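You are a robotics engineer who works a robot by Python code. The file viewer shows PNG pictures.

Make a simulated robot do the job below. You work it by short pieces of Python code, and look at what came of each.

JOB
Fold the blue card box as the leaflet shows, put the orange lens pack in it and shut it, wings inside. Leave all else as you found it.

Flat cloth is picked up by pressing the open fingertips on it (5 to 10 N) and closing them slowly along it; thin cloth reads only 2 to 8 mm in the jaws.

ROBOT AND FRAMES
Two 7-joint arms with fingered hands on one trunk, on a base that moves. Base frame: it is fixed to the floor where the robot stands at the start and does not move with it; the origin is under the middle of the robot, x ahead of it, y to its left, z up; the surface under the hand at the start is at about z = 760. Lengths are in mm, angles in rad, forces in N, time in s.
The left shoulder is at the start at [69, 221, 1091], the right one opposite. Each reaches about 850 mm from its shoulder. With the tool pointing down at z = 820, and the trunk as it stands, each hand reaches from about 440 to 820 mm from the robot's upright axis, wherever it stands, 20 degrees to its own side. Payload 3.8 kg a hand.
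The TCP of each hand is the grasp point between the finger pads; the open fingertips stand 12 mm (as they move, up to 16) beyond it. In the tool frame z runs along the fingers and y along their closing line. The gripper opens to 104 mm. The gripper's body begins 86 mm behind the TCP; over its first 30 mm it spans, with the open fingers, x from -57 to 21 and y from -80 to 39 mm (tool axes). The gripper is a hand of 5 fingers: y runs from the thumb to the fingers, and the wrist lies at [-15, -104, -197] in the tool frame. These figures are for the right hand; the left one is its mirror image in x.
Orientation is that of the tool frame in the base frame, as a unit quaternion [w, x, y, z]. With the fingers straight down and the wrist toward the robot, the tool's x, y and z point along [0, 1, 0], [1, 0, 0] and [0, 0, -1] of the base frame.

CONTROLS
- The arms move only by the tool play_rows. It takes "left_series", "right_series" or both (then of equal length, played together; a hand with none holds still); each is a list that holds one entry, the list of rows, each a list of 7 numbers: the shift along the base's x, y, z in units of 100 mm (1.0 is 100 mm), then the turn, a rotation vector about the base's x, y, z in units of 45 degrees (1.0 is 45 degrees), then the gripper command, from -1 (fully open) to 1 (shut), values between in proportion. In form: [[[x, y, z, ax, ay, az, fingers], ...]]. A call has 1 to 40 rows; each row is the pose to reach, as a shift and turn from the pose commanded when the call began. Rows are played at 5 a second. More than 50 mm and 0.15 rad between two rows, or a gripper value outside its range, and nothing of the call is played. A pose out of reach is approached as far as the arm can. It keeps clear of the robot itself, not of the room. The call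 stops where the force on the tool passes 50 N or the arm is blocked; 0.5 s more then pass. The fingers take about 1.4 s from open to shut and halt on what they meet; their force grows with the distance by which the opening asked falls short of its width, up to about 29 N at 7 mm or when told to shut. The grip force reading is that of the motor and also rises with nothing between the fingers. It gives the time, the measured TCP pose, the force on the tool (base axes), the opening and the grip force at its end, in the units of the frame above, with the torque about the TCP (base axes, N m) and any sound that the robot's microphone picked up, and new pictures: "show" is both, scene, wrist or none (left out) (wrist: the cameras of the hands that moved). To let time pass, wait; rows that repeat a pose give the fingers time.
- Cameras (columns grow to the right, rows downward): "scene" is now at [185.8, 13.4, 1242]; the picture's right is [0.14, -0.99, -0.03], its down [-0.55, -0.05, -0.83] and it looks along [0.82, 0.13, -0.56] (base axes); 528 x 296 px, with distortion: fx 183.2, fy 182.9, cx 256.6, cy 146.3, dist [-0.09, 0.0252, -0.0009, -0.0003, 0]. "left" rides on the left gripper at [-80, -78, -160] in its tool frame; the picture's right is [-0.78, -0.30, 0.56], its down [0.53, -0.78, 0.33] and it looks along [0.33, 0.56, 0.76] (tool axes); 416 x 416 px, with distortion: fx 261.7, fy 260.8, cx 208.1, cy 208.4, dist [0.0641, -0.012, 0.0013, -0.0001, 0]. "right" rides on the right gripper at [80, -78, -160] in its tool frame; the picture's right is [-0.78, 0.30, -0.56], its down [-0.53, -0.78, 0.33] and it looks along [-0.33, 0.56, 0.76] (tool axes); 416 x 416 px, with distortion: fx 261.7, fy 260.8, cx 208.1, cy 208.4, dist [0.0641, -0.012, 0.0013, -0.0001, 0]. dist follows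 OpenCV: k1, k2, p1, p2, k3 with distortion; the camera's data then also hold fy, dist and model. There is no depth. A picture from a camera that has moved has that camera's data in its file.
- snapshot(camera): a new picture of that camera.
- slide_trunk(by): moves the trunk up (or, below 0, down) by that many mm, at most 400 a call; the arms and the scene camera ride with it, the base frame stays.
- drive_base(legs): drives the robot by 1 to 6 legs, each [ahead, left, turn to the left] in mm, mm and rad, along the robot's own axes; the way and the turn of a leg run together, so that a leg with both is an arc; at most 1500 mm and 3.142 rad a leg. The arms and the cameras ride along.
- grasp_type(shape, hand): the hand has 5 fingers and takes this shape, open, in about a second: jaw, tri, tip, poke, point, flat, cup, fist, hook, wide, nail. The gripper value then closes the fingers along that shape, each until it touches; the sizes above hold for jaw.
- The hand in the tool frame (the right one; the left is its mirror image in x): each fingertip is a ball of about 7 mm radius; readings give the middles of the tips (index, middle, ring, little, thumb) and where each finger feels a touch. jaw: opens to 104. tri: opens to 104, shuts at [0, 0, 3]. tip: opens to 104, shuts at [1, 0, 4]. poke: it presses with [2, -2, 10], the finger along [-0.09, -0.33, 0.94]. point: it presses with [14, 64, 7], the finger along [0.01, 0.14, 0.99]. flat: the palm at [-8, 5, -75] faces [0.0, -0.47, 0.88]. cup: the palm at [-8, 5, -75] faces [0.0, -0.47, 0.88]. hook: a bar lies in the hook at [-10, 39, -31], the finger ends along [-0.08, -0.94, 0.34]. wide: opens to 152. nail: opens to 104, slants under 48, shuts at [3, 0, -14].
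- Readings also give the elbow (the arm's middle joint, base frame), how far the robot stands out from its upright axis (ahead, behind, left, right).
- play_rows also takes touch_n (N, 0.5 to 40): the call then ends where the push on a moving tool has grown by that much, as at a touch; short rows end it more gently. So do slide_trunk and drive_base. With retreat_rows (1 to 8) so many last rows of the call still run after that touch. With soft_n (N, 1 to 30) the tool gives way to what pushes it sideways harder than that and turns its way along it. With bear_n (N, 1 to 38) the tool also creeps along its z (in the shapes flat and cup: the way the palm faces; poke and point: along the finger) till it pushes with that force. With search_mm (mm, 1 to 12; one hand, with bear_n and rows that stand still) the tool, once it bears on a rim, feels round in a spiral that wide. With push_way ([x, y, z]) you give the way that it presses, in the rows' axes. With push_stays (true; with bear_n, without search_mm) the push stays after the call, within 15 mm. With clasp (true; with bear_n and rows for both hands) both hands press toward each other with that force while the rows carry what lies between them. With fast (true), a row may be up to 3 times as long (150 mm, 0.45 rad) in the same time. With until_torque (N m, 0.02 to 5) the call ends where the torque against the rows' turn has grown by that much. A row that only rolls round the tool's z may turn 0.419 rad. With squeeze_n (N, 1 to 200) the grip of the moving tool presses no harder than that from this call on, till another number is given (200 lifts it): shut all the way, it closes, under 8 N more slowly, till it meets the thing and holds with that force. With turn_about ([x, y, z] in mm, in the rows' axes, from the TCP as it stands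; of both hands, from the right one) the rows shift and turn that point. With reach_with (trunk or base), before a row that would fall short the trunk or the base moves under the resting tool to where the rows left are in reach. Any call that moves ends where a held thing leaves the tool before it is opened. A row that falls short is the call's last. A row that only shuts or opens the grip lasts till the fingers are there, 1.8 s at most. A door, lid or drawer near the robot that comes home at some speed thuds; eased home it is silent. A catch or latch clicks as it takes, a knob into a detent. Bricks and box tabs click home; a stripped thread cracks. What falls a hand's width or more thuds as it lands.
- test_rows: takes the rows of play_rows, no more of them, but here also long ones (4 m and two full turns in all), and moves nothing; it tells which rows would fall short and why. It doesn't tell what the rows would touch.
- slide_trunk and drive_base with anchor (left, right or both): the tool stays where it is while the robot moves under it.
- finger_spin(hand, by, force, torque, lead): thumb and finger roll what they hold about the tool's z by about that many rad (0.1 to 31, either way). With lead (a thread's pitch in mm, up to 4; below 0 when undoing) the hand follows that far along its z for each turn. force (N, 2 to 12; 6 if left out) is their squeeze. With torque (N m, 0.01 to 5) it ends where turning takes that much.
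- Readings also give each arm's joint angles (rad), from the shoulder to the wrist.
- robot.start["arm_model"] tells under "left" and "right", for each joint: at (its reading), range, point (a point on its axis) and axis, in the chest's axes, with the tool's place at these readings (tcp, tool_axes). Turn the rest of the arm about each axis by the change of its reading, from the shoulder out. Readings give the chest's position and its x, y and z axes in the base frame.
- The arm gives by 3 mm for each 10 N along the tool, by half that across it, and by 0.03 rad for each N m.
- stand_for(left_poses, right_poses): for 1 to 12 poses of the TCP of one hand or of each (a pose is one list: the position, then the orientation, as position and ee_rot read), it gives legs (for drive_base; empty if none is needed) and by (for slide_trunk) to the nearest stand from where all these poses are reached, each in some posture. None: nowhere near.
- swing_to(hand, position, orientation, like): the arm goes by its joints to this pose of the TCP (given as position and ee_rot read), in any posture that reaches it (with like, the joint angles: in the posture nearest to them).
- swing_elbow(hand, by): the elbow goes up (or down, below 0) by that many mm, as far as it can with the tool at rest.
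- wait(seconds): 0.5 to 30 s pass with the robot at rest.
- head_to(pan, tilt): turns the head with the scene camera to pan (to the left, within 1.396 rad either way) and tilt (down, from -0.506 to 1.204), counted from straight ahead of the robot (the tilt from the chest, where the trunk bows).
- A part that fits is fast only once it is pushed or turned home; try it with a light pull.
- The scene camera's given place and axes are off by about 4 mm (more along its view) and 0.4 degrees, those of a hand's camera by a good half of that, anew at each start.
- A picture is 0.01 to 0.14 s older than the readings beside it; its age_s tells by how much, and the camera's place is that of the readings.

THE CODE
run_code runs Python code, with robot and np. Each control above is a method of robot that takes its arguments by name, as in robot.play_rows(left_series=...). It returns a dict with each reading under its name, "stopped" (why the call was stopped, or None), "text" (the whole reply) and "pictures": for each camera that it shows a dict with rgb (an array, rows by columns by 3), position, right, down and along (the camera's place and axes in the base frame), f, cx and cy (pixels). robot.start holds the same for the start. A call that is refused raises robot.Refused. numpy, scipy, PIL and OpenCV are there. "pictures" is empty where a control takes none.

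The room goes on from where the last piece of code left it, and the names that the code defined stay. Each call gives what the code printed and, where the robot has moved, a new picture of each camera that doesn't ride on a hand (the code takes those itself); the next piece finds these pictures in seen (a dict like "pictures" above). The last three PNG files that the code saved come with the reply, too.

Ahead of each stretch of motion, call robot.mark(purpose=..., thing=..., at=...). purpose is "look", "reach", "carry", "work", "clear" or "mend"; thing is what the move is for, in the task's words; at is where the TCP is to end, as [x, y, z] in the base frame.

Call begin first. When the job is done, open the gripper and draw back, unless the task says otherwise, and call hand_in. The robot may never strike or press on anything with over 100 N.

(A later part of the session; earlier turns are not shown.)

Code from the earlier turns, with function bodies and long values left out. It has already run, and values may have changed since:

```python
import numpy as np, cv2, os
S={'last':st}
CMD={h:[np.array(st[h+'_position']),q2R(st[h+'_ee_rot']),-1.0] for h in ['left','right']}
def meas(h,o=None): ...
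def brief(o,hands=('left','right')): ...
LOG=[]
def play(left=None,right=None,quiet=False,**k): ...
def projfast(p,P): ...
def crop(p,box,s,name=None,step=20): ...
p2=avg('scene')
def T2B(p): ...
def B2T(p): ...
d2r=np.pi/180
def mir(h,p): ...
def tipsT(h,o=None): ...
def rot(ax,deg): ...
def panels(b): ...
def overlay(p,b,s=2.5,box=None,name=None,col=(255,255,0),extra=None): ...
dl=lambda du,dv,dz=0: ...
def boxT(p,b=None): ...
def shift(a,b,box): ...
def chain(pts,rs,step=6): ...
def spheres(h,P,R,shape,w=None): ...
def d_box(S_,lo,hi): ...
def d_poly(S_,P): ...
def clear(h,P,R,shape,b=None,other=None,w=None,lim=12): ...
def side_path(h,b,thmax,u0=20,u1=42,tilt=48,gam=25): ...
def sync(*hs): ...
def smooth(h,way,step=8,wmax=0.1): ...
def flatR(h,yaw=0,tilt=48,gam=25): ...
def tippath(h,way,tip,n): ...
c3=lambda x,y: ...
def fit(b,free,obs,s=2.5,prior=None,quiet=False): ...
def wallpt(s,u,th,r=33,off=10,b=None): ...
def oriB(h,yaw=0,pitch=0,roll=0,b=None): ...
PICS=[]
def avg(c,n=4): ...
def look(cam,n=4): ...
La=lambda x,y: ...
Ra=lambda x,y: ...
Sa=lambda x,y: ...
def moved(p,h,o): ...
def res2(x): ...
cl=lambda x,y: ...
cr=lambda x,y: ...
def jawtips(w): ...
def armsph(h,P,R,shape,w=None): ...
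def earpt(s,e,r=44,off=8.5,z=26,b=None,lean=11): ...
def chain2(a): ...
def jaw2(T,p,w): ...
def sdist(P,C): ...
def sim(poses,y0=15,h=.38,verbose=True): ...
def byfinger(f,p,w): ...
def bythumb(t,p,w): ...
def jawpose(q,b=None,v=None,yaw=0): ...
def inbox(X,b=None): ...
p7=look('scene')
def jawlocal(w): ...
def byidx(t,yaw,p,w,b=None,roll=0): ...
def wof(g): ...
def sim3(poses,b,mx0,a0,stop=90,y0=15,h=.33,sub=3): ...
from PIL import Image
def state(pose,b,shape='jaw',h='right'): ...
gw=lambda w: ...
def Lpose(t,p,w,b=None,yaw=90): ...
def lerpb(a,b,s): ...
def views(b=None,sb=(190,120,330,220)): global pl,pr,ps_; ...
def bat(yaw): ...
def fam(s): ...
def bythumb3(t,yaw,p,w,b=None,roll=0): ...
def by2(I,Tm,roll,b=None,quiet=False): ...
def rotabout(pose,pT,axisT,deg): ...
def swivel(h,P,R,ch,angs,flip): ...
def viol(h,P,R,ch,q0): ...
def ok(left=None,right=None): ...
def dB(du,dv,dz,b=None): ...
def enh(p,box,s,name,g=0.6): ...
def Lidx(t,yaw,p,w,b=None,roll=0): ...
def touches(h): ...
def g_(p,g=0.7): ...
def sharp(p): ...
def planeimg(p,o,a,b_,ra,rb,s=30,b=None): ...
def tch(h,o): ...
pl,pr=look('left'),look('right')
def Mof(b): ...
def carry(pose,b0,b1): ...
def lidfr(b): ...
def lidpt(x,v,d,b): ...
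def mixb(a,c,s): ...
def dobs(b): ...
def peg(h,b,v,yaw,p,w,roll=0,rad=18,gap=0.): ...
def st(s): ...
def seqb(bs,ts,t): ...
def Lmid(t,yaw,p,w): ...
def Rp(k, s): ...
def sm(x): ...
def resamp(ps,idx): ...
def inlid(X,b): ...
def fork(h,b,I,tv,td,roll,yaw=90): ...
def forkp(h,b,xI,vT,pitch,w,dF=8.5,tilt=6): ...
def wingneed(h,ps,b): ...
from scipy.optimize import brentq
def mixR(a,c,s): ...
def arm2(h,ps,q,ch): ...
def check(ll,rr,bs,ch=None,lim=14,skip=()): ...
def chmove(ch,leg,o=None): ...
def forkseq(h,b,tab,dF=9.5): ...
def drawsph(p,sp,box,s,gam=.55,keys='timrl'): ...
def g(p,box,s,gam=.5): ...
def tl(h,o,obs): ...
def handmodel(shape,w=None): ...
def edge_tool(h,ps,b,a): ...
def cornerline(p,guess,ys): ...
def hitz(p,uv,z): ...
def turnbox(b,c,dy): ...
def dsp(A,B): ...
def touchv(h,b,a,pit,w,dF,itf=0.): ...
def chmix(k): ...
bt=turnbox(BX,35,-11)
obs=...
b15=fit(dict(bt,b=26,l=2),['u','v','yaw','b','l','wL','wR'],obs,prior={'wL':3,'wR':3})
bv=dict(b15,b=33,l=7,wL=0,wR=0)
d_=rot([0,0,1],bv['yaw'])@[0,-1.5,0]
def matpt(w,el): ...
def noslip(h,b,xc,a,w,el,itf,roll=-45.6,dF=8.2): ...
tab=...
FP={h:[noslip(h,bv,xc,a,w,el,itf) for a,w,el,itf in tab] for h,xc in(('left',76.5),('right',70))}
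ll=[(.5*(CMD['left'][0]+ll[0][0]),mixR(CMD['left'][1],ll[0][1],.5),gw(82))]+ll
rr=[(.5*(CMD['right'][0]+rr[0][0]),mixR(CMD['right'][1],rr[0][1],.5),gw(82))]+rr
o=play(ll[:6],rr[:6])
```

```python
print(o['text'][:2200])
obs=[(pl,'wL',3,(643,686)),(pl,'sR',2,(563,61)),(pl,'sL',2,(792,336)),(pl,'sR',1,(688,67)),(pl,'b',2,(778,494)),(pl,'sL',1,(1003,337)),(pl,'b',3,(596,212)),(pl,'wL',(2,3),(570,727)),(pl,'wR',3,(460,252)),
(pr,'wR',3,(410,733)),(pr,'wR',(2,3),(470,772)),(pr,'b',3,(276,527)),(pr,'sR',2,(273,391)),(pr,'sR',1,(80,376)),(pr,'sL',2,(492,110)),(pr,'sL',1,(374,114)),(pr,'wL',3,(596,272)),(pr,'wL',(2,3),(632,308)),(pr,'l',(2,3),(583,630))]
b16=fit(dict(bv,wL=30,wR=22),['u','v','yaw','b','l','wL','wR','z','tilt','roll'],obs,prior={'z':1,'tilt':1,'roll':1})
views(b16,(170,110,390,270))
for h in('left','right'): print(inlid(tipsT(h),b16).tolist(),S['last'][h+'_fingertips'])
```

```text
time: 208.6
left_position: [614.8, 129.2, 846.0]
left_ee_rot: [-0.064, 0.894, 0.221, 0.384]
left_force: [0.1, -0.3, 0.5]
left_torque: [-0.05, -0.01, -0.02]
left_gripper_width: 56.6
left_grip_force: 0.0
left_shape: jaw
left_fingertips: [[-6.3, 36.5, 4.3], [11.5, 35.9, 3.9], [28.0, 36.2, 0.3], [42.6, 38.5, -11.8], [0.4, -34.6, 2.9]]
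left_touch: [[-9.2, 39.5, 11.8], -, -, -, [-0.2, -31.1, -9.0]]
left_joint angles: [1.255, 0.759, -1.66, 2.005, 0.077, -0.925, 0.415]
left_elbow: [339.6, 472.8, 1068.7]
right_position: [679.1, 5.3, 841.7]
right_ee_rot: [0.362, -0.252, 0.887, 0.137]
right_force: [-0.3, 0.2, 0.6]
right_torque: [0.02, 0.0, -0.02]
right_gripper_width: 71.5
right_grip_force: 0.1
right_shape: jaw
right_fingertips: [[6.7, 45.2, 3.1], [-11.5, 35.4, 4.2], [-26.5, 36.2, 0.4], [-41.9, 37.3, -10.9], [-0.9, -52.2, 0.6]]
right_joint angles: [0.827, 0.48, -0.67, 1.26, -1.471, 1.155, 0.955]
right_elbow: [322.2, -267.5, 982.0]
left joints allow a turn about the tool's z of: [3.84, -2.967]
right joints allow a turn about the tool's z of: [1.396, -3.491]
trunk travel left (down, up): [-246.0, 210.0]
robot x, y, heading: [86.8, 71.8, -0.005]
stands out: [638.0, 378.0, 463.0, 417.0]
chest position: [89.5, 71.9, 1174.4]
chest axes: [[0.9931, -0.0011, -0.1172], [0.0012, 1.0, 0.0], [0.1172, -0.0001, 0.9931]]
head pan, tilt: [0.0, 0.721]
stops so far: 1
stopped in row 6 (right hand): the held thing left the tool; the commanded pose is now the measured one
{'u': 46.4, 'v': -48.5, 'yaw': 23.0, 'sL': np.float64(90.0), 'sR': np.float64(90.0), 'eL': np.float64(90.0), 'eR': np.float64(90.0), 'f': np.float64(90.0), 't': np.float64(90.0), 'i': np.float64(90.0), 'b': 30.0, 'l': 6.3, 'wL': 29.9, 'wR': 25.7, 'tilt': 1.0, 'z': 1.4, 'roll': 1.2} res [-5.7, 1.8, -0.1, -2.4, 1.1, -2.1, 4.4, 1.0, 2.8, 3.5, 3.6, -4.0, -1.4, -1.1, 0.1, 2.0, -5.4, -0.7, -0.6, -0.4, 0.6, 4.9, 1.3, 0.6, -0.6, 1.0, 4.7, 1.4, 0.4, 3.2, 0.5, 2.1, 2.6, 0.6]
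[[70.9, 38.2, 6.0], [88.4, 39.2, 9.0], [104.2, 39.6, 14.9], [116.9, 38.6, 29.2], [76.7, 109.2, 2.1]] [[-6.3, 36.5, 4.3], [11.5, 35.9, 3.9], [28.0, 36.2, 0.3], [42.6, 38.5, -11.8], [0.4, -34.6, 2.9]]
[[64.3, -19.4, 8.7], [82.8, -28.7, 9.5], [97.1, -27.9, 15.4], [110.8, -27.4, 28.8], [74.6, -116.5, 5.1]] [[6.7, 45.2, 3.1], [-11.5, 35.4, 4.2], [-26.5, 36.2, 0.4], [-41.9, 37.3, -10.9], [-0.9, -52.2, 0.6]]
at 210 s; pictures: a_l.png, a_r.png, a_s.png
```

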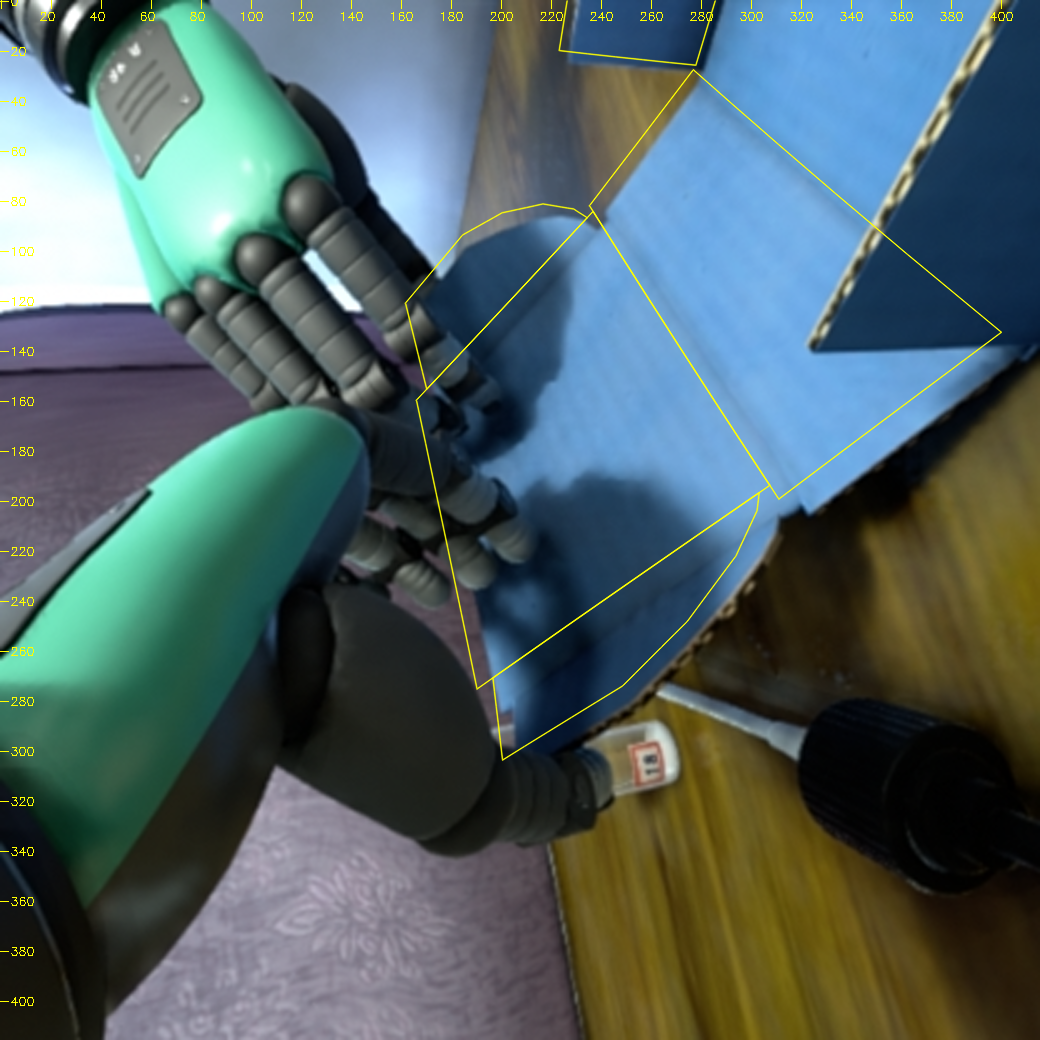

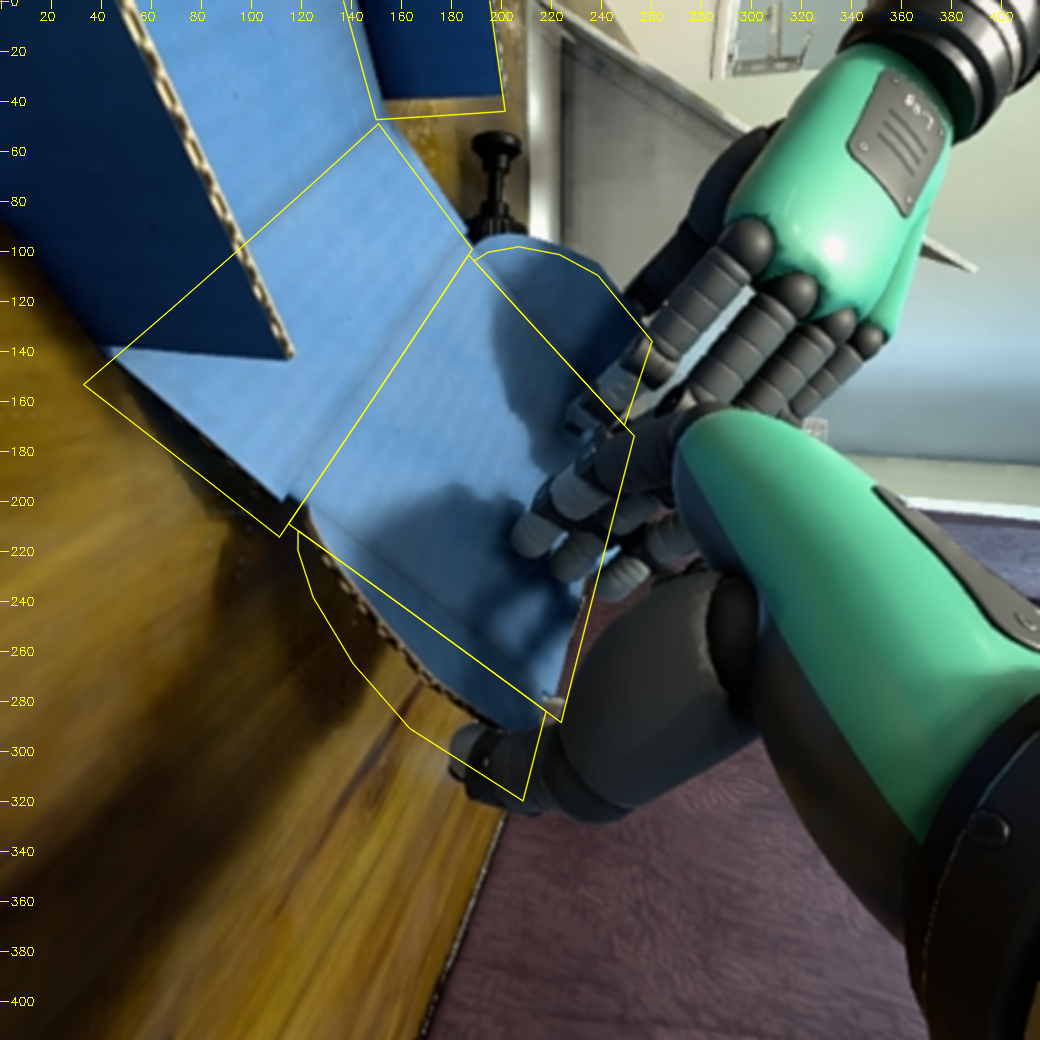

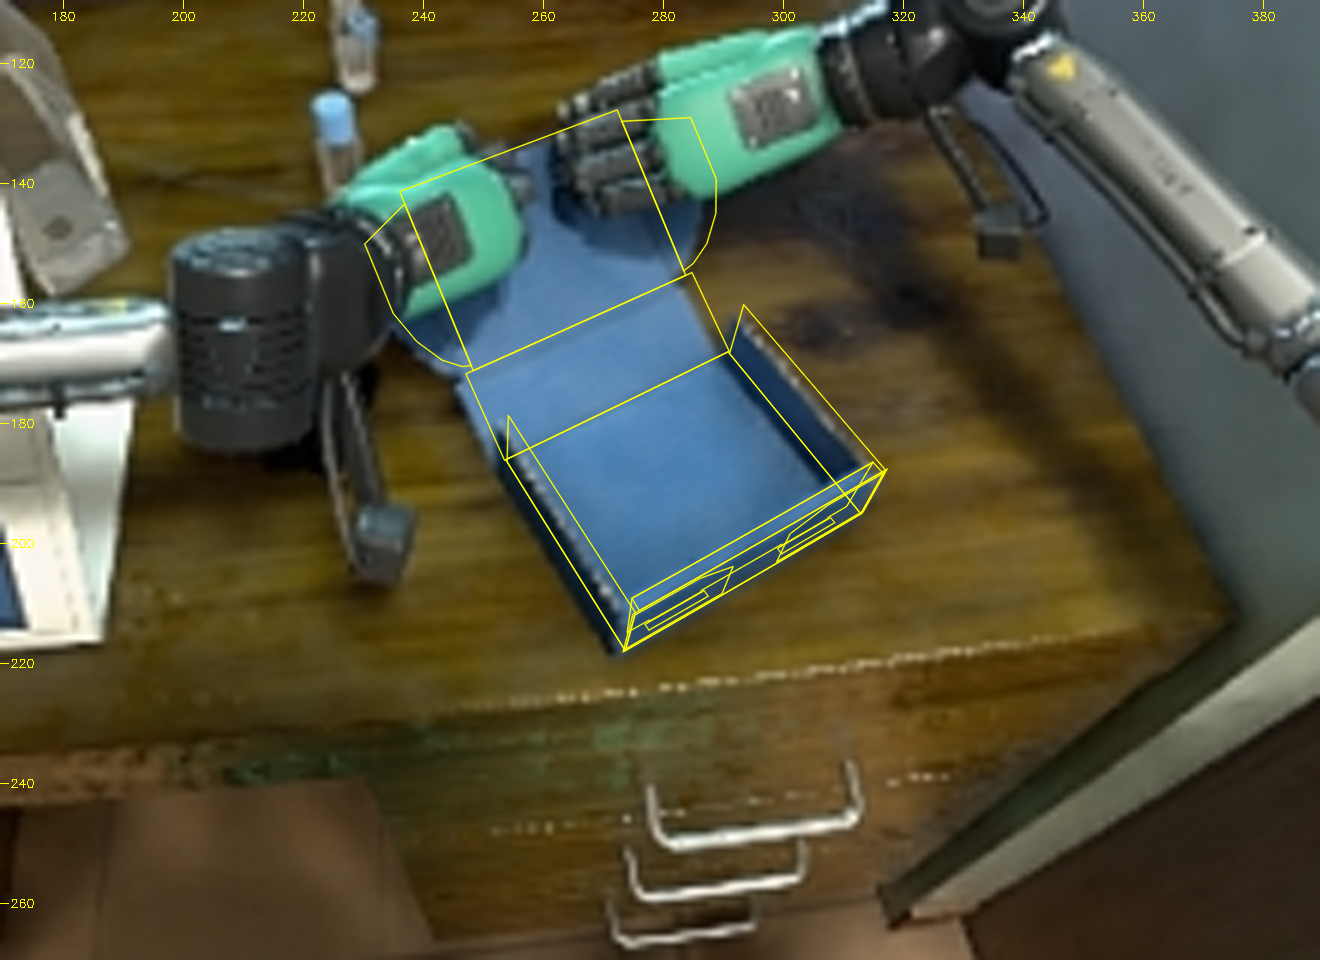

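```python
o=robot.wait(seconds=0.6); S['last']=o; LOG.append(o); brief(o,['left','right'])
pl0,pr0=pl,pr
obs=[(pl,'wL',3,(660,690)),(pl,'sR',2,(568,61)),(pl,'sL',2,(811,350)),(pl,'sR',1,(703,70)),(pl,'b',2,(809,514)),(pl,'b',3,(607,220)),(pl,'wL',(2,3),(580,735)),(pl,'wR',3,(470,250)),(pl,'l',2,(500,722)),(pl,'l',(2,3),(480,620)),
(pr,'wR',3,(420,675)),(pr,'wR',(2,3),(495,724)),(pr,'b',3,(281,504)),(pr,'sR',2,(291,359)),(pr,'sR',1,(100,346)),(pr,'sL',2,(503,95)),(pr,'sL',1,(383,99)),(pr,'wL',3,(598,262)),(pr,'wL',(2,3),(634,298)),(pr,'l',(2,3),(575,640))]
b16=fit(dict(bv,wL=35,wR=35),['u','v','yaw','b','l','wL','wR','z','tilt','roll'],obs,prior={'z':1,'tilt':1,'roll':1})
views(b16,(170,110,390,270))
for h in('left','right'):
    P,R=meas(h); print(inlid(tipsT(h),b16).tolist(),S['last'][h+'_fingertips'],[inlid(B2T(P+R.apply(t)),b16) for t in o.get(h+'_touch') or [] if t is not None and not isinstance(t,str)])
```

```text
t 210.1 stopped None {}
  left [615.2, 130.6, 846.2] [-0.065, 0.894, 0.221, 0.385] F [-2.0, 2.9, -0.7] T [-0.04, -0.02, -0.04] w 58.9 g 0.0 elb [339.0, 473.5, 1072.3]
  right [680.7, 4.8, 842.2] [0.364, -0.253, 0.886, 0.135] F [1.5, -2.8, -0.8] T [0.0, -0.01, 0.02] w 57.4 g 0.0 elb [322.2, -267.5, 982.0]
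   > left_mean force: [-1.28, 2.61, -0.29]
   > left_touch: [-, -, -, -, [1.1, -34.9, -10.3]]
   > right_mean force: [1.81, -2.8, 0.0]
   > right_touch: [-, -, -, -, [-0.8, -31.6, -7.0]]
   > stops so far: 1
{'u': 41.5, 'v': -42.3, 'yaw': 23.5, 'sL': np.float64(90.0), 'sR': np.float64(90.0), 'eL': np.float64(90.0), 'eR': np.float64(90.0), 'f': np.float64(90.0), 't': np.float64(90.0), 'i': np.float64(90.0), 'b': 25.9, 'l': 11.6, 'wL': 40.4, 'wR': 34.3, 'tilt': 0.1, 'z': 2.3, 'roll': 1.0} res [-8.0, 3.4, 1.0, -1.3, 5.6, -1.6, 3.1, -0.4, 4.5, 4.1, 0.8, -0.2, 0.1, 0.3, -2.2, -0.1, -2.8, 0.7, 1.3, 0.8, 0.3, 0.2, 2.7, 1.5, 0.9, 0.5, 0.4, 1.9, 0.2, -1.2, 1.2, 0.0, -1.1, 1.1, -2.4]
[[75.1, 29.4, 9.4], [92.7, 30.3, 12.2], [108.5, 30.5, 18.1], [121.3, 29.5, 32.3], [81.1, 103.6, 4.1]] [[-6.3, 36.5, 4.3], [11.5, 35.9, 3.9], [28.0, 36.2, 0.3], [42.6, 38.5, -11.8], [-0.2, -37.9, 3.6]] [array([ 80.4, 101.9,  18.3])]
[[70.1, -39.9, 11.0], [86.7, -39.7, 13.0], [101.0, -39.0, 18.9], [114.7, -38.4, 32.2], [77.1, -111.4, 8.1]] [[5.2, 35.5, 3.9], [-11.5, 35.4, 4.2], [-26.5, 36.2, 0.4], [-41.9, 37.3, -10.9], [-0.1, -36.2, 2.7]] [array([  76.3, -107.5,   18. ])]
at 210 s; pictures: scene, a_l.png, a_r.png, a_s.png
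```

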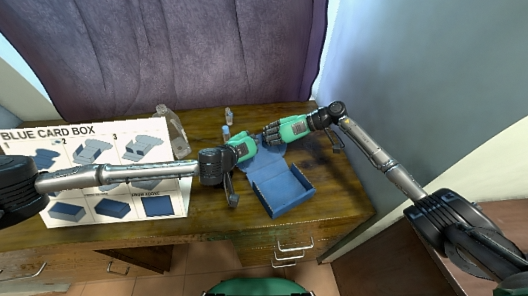

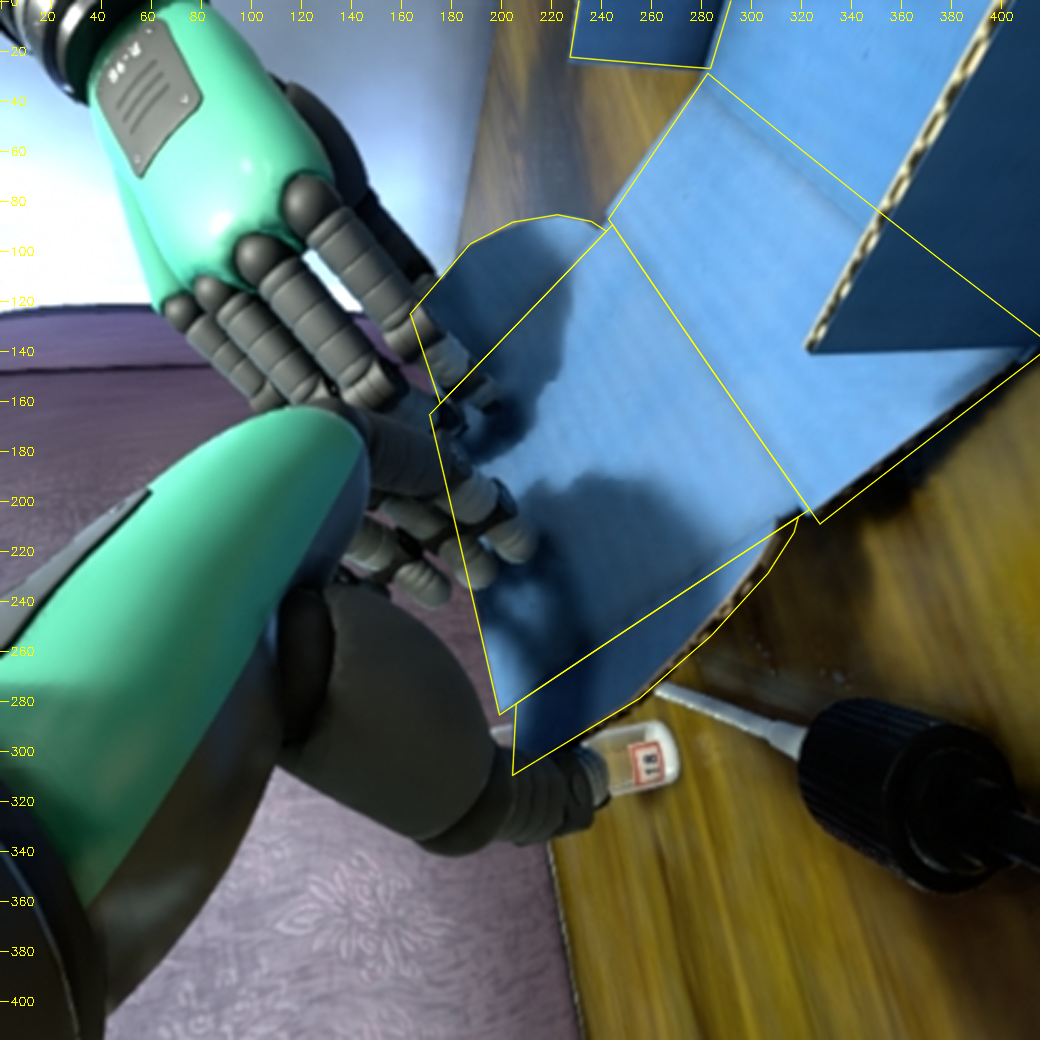

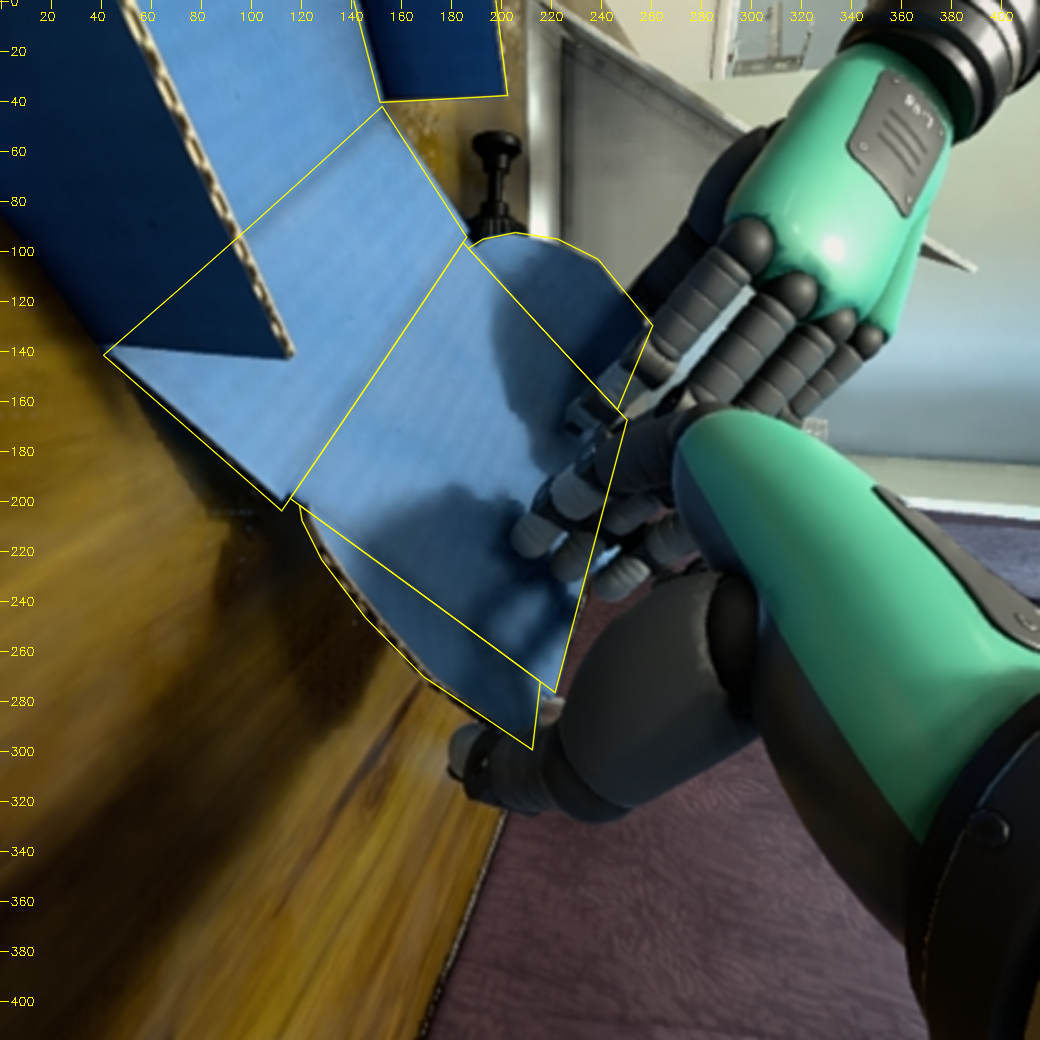

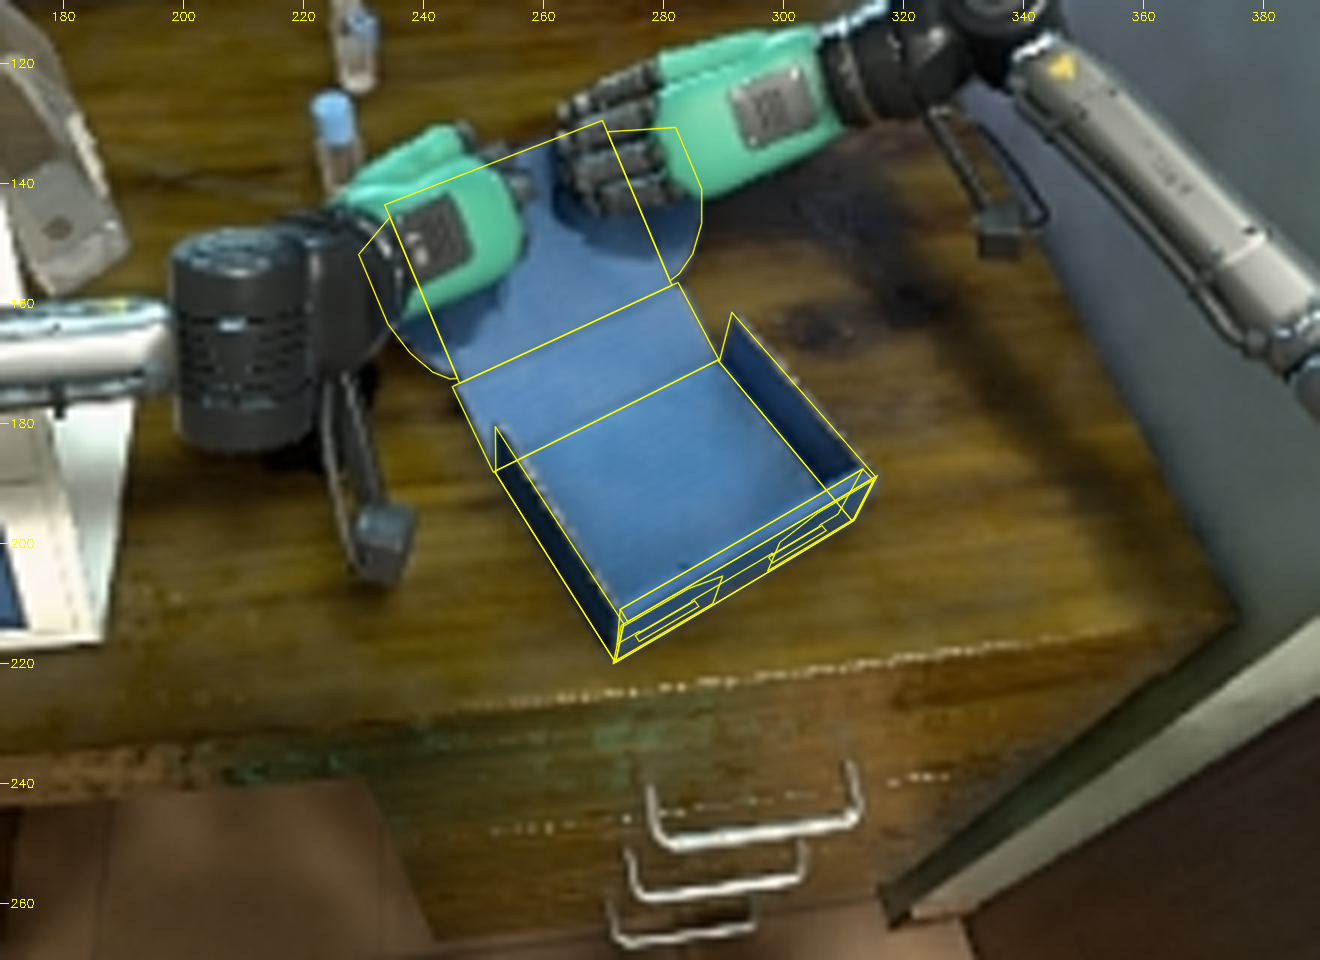

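```python
l2,r2=ll[6:11],rr[6:11]
if ok(l2,r2):
    o=play(l2,r2)
    o=robot.wait(seconds=0.6); S['last']=o; LOG.append(o); brief(o,['left','right'])
    views(dict(b16,wL=77,wR=77),(170,110,390,270))
    for h in('left','right'):
        P,R=meas(h); print(inlid(tipsT(h),b16).tolist(),S['last'][h+'_fingertips'],[inlid(B2T(P+R.apply(t)),b16) for t in o.get(h+'_touch') or [] if t is not None and not isinstance(t,str)])
```

```text
every row is in reach
t 211.7 stopped None {}
  left [613.1, 126.7, 851.9] [-0.181, 0.878, 0.27, 0.352] F [-2.6, 3.5, -0.1] T [0.0, -0.02, -0.04] w 22.1 g 25.3 elb [371.9, 429.8, 1071.5]
  right [677.0, 7.7, 848.6] [0.398, -0.203, 0.895, 0.016] F [2.6, -4.7, -0.2] T [0.0, -0.04, 0.02] w 17.2 g 10.8 elb [307.1, -288.5, 982.3]
   > left_touch: [[-5.2, 6.0, -0.8], [11.9, 8.2, -1.9], -, -, [-2.2, 2.9, -1.4]]
   > right_touch: [[6.5, 6.1, 1.3], [-11.2, 6.5, 0.7], -, -, [1.2, 3.6, -1.0]]
   > left joints allow a turn about the tool's z of: [2.269, -2.269]
   > right joints allow a turn about the tool's z of: [1.571, -2.269]
   > stops so far: 1
t 212.3 stopped None {}
  left [613.4, 126.1, 853.3] [-0.18, 0.879, 0.269, 0.351] F [-0.9, 1.3, -0.2] T [-0.02, -0.03, -0.01] w 14.4 g 4.1 elb [371.5, 424.9, 1069.2]
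  right [675.6, 9.1, 849.3] [0.398, -0.204, 0.894, 0.017] F [0.6, -1.2, -0.3] T [-0.01, -0.01, 0.01] w 16.7 g 0.0 elb [306.5, -287.5, 983.6]
   > left_mean force: [-0.82, 2.56, 0.47]
   > left_touch: [-, -, -, -, [-1.1, -1.0, 0.8]]
   > right_mean force: [1.42, -2.26, -0.37]
   > right_touch: [-, -, -, -, [0.1, -11.4, 0.5]]
   > stops so far: 1
[[77.2, 55.0, 14.1], [93.0, 51.2, 15.8], [109.2, 52.9, 19.6], [123.3, 49.0, 34.6], [80.3, 70.5, 20.0]] [[-5.6, 8.9, 2.8], [10.2, 12.9, 2.6], [26.8, 11.1, 1.4], [42.7, 13.0, -12.1], [-1.6, -7.2, 0.1]] [array([81.1, 64.4, 18.4])]
[[73.1, -54.3, 12.7], [89.7, -54.2, 14.8], [104.6, -54.0, 21.4], [119.2, -50.6, 34.4], [77.3, -87.8, 21.0]] [[5.8, 16.0, 3.6], [-11.0, 15.8, 4.0], [-26.7, 14.9, -0.3], [-43.1, 15.7, -11.4], [1.1, -18.5, 2.6]] [array([ 78. , -80.4,  21.8])]
at 213 s; pictures: scene, a_l.png, a_r.png, a_s.png
```

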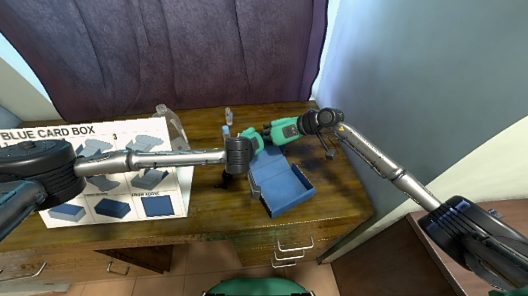

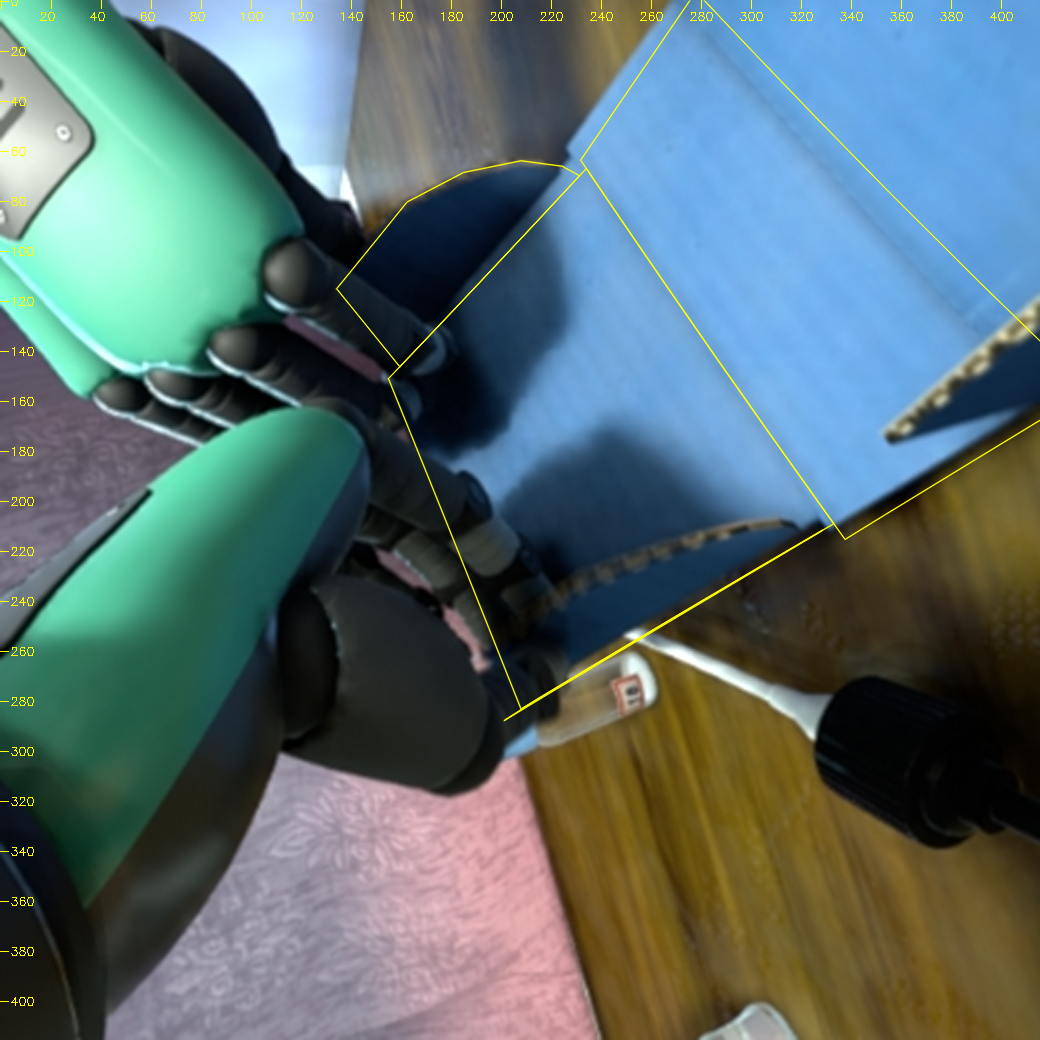

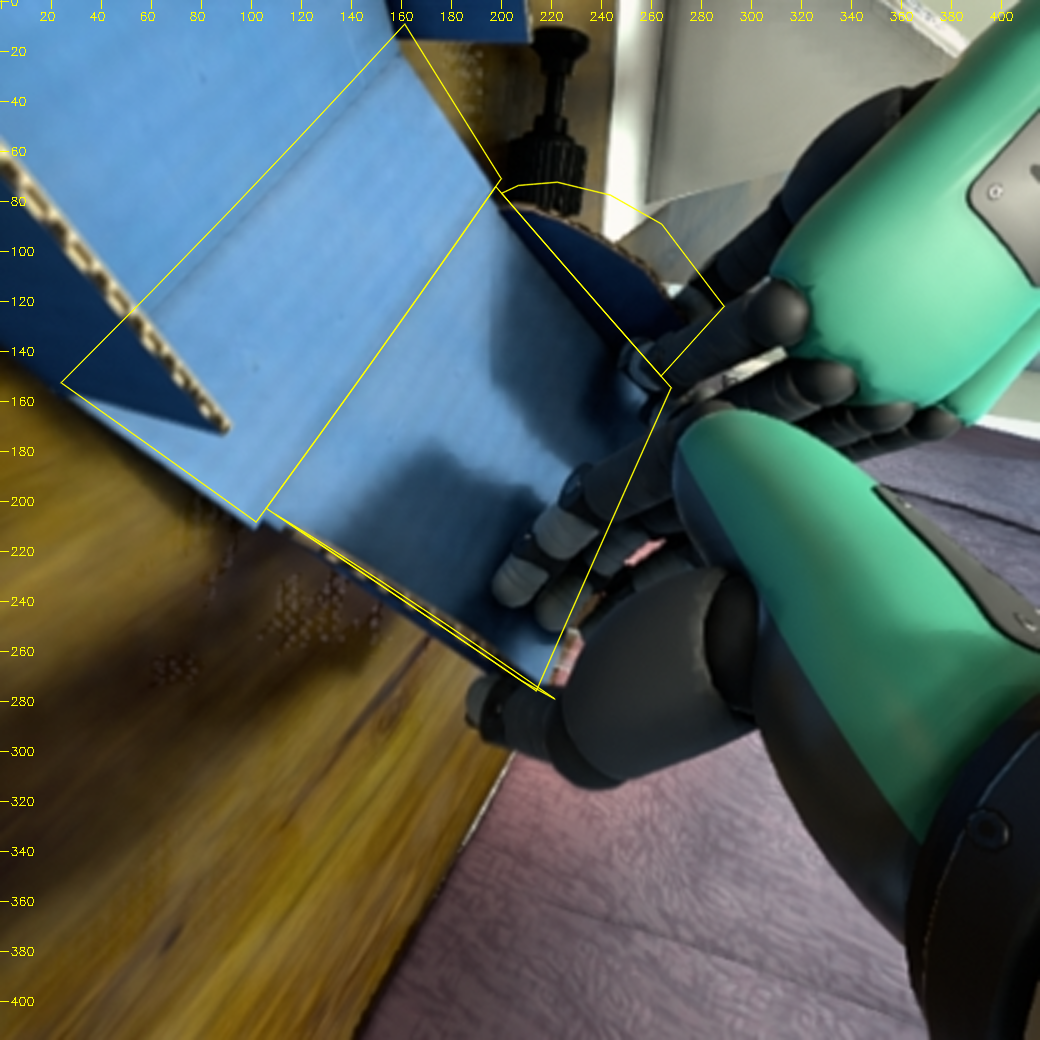

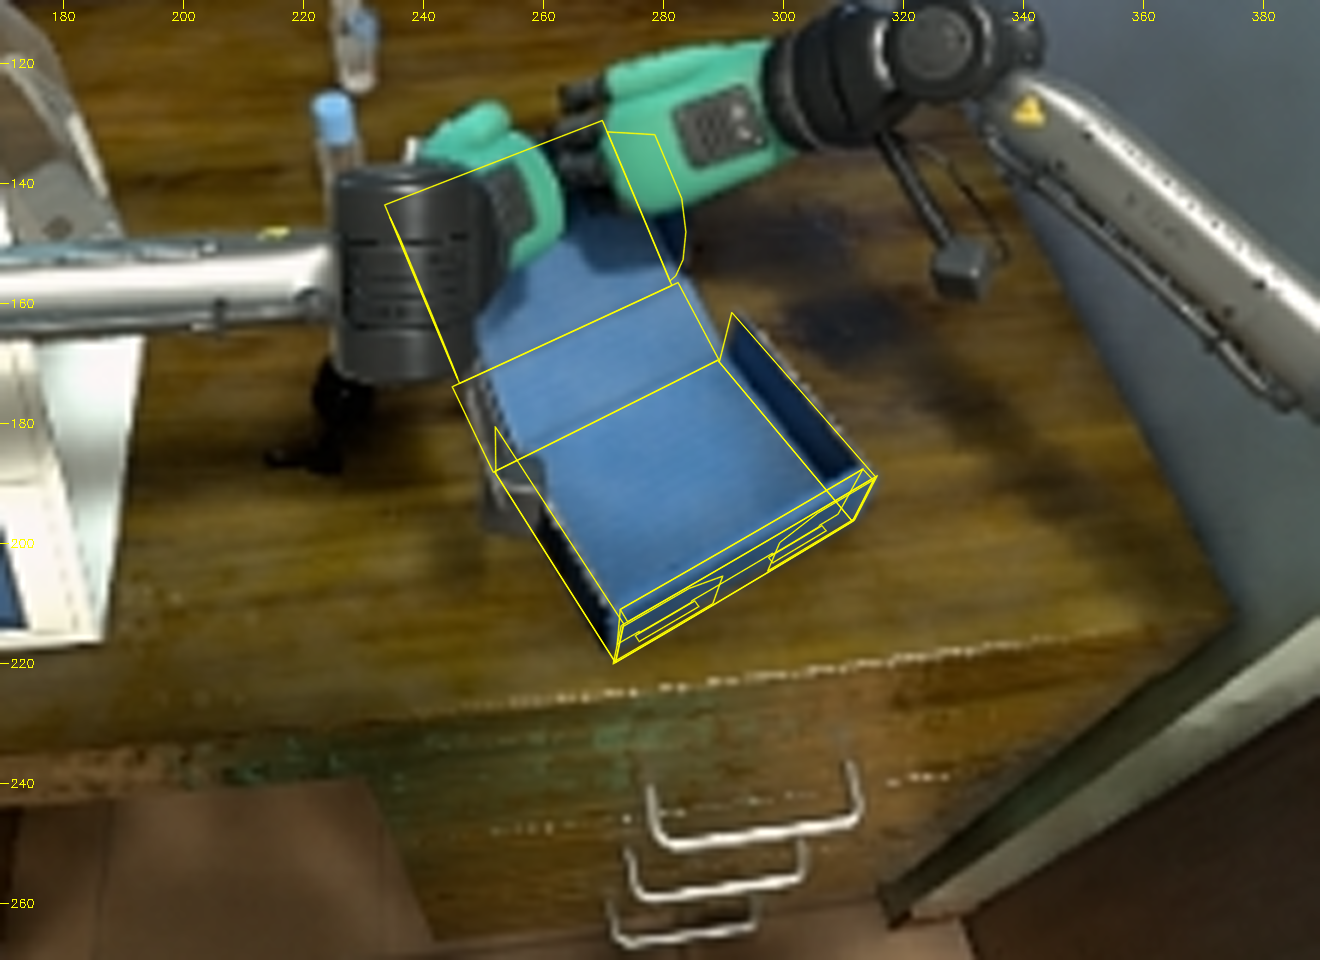

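```python
o=robot.wait(seconds=0.5); S['last']=o; LOG.append(o); brief(o,['left','right']); print(o['left_fingertips'],o['right_fingertips'])
SC=[(t,q) for t,c,q in PICS if c=='scene']
pk=np.array([465,987,780.]); vis=[]
for t,q in SC:
    uv=projfast(q,pk[None])[0]
    if 10<uv[0]<518 and 0<uv[1]<296: vis.append((round(t,1),uv.round().tolist(),q))
print([(v[0],v[1]) for v in vis][:40])
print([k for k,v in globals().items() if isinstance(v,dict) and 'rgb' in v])
```

```text
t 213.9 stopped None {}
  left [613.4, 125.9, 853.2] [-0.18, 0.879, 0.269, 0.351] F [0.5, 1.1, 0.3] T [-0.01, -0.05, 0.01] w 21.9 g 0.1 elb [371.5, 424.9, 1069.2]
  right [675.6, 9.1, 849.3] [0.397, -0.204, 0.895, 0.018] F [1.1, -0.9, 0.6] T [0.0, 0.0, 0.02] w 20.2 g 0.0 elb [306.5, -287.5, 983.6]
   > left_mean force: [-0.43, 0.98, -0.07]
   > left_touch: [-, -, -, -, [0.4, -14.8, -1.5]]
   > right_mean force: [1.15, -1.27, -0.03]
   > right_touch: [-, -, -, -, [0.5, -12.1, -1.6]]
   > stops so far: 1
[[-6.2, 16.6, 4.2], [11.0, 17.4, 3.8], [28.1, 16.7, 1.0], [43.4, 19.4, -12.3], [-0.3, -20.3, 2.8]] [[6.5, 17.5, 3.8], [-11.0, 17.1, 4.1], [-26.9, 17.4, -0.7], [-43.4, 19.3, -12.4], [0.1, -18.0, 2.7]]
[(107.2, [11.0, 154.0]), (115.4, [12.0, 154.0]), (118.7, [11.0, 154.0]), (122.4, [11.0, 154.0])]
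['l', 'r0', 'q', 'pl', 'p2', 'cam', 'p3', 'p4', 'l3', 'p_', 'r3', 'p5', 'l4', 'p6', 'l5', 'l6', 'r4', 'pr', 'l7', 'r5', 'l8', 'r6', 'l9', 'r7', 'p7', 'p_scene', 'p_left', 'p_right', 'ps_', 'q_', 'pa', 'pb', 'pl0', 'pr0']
at 214 s; pictures: scene
```

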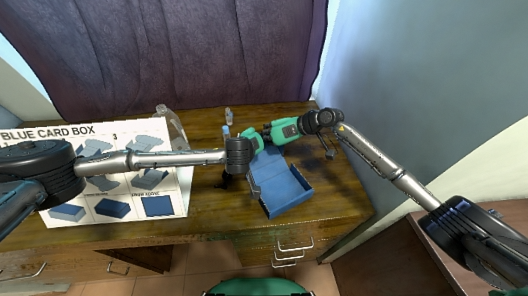

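```python
cands={k:v for k,v in globals().items() if isinstance(v,dict) and 'rgb' in v and v['rgb'].shape[1]==528 and 'fy' in v}
cands['start']=robot.start['pictures']['scene']
for k,v in cands.items():
    try: print(k,np.round(v['position']),np.round(v['along'],2),projfast(v,pk[None])[0].round())
    except Exception as e: print(k,'err',e)
for j,q in enumerate(LOG[:6]): print(j,q['time'],list(q['pictures'].keys()),q['head pan, tilt'])
```

```text
q [ 217.   73. 1304.] [ 0.67 -0.   -0.74] [-29. 200.]
p2 [ 158.   63. 1238.] [ 0.53  0.6  -0.6 ] [182. 128.]
p3 [ 139.  -71. 1228.] [ 0.33 -0.65 -0.69] [-10. -10.]
p4 [  36.    0. 1298.] [ 0.67 -0.   -0.75] [  8. 153.]
p_ [ 158.   63. 1238.] [ 0.53  0.6  -0.6 ] [182. 128.]
p5 [  32.   -2. 1302.] [ 0.67  0.   -0.75] [ 10. 153.]
p6 [  32.   -2. 1302.] [ 0.67  0.   -0.75] [ 10. 153.]
p7 [  29.    0. 1302.] [ 0.67  0.   -0.74] [ 12. 154.]
p_scene [2.900e+01 1.000e+00 1.302e+03] [ 0.67  0.   -0.74] [ 11. 154.]
ps_ [ 217.   73. 1304.] [ 0.67 -0.   -0.74] [-29. 200.]
q_ [9.100e+01 1.000e+00 1.303e+03] [ 0.67  0.   -0.74] [ -6. 167.]
pa [9.300e+01 1.000e+00 1.302e+03] [ 0.67  0.   -0.74] [ -7. 167.]
pb [ 186.   30. 1304.] [ 0.67  0.   -0.74] [-32. 191.]
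start [ 186.   13. 1242.] [ 0.82  0.13 -0.56] [  5. 195.]
0 3.8 ['scene', 'left'] [0.75, 0.499]
1 17.8 [] [0.0, 0.721]
2 19.7 [] [0.0, 0.721]
3 23.9 [] [0.0, 0.721]
4 25.6 [] [0.0, 0.721]
5 28.5 [] [0.0, 0.721]
at 214 s; pictures: none, as the robot has not moved
```

```python
crop(p2,(120,70,260,180),8,'/tmp/a_l.png',step=10); crop(p7,(0,120,90,190),10,'/tmp/a_r.png',step=10); Image.fromarray(p2['rgb']).resize((1056,592),Image.BICUBIC).save('/tmp/a_s.png')
```

```text
at 214 s; pictures: a_l.png, a_r.png, a_s.png
```

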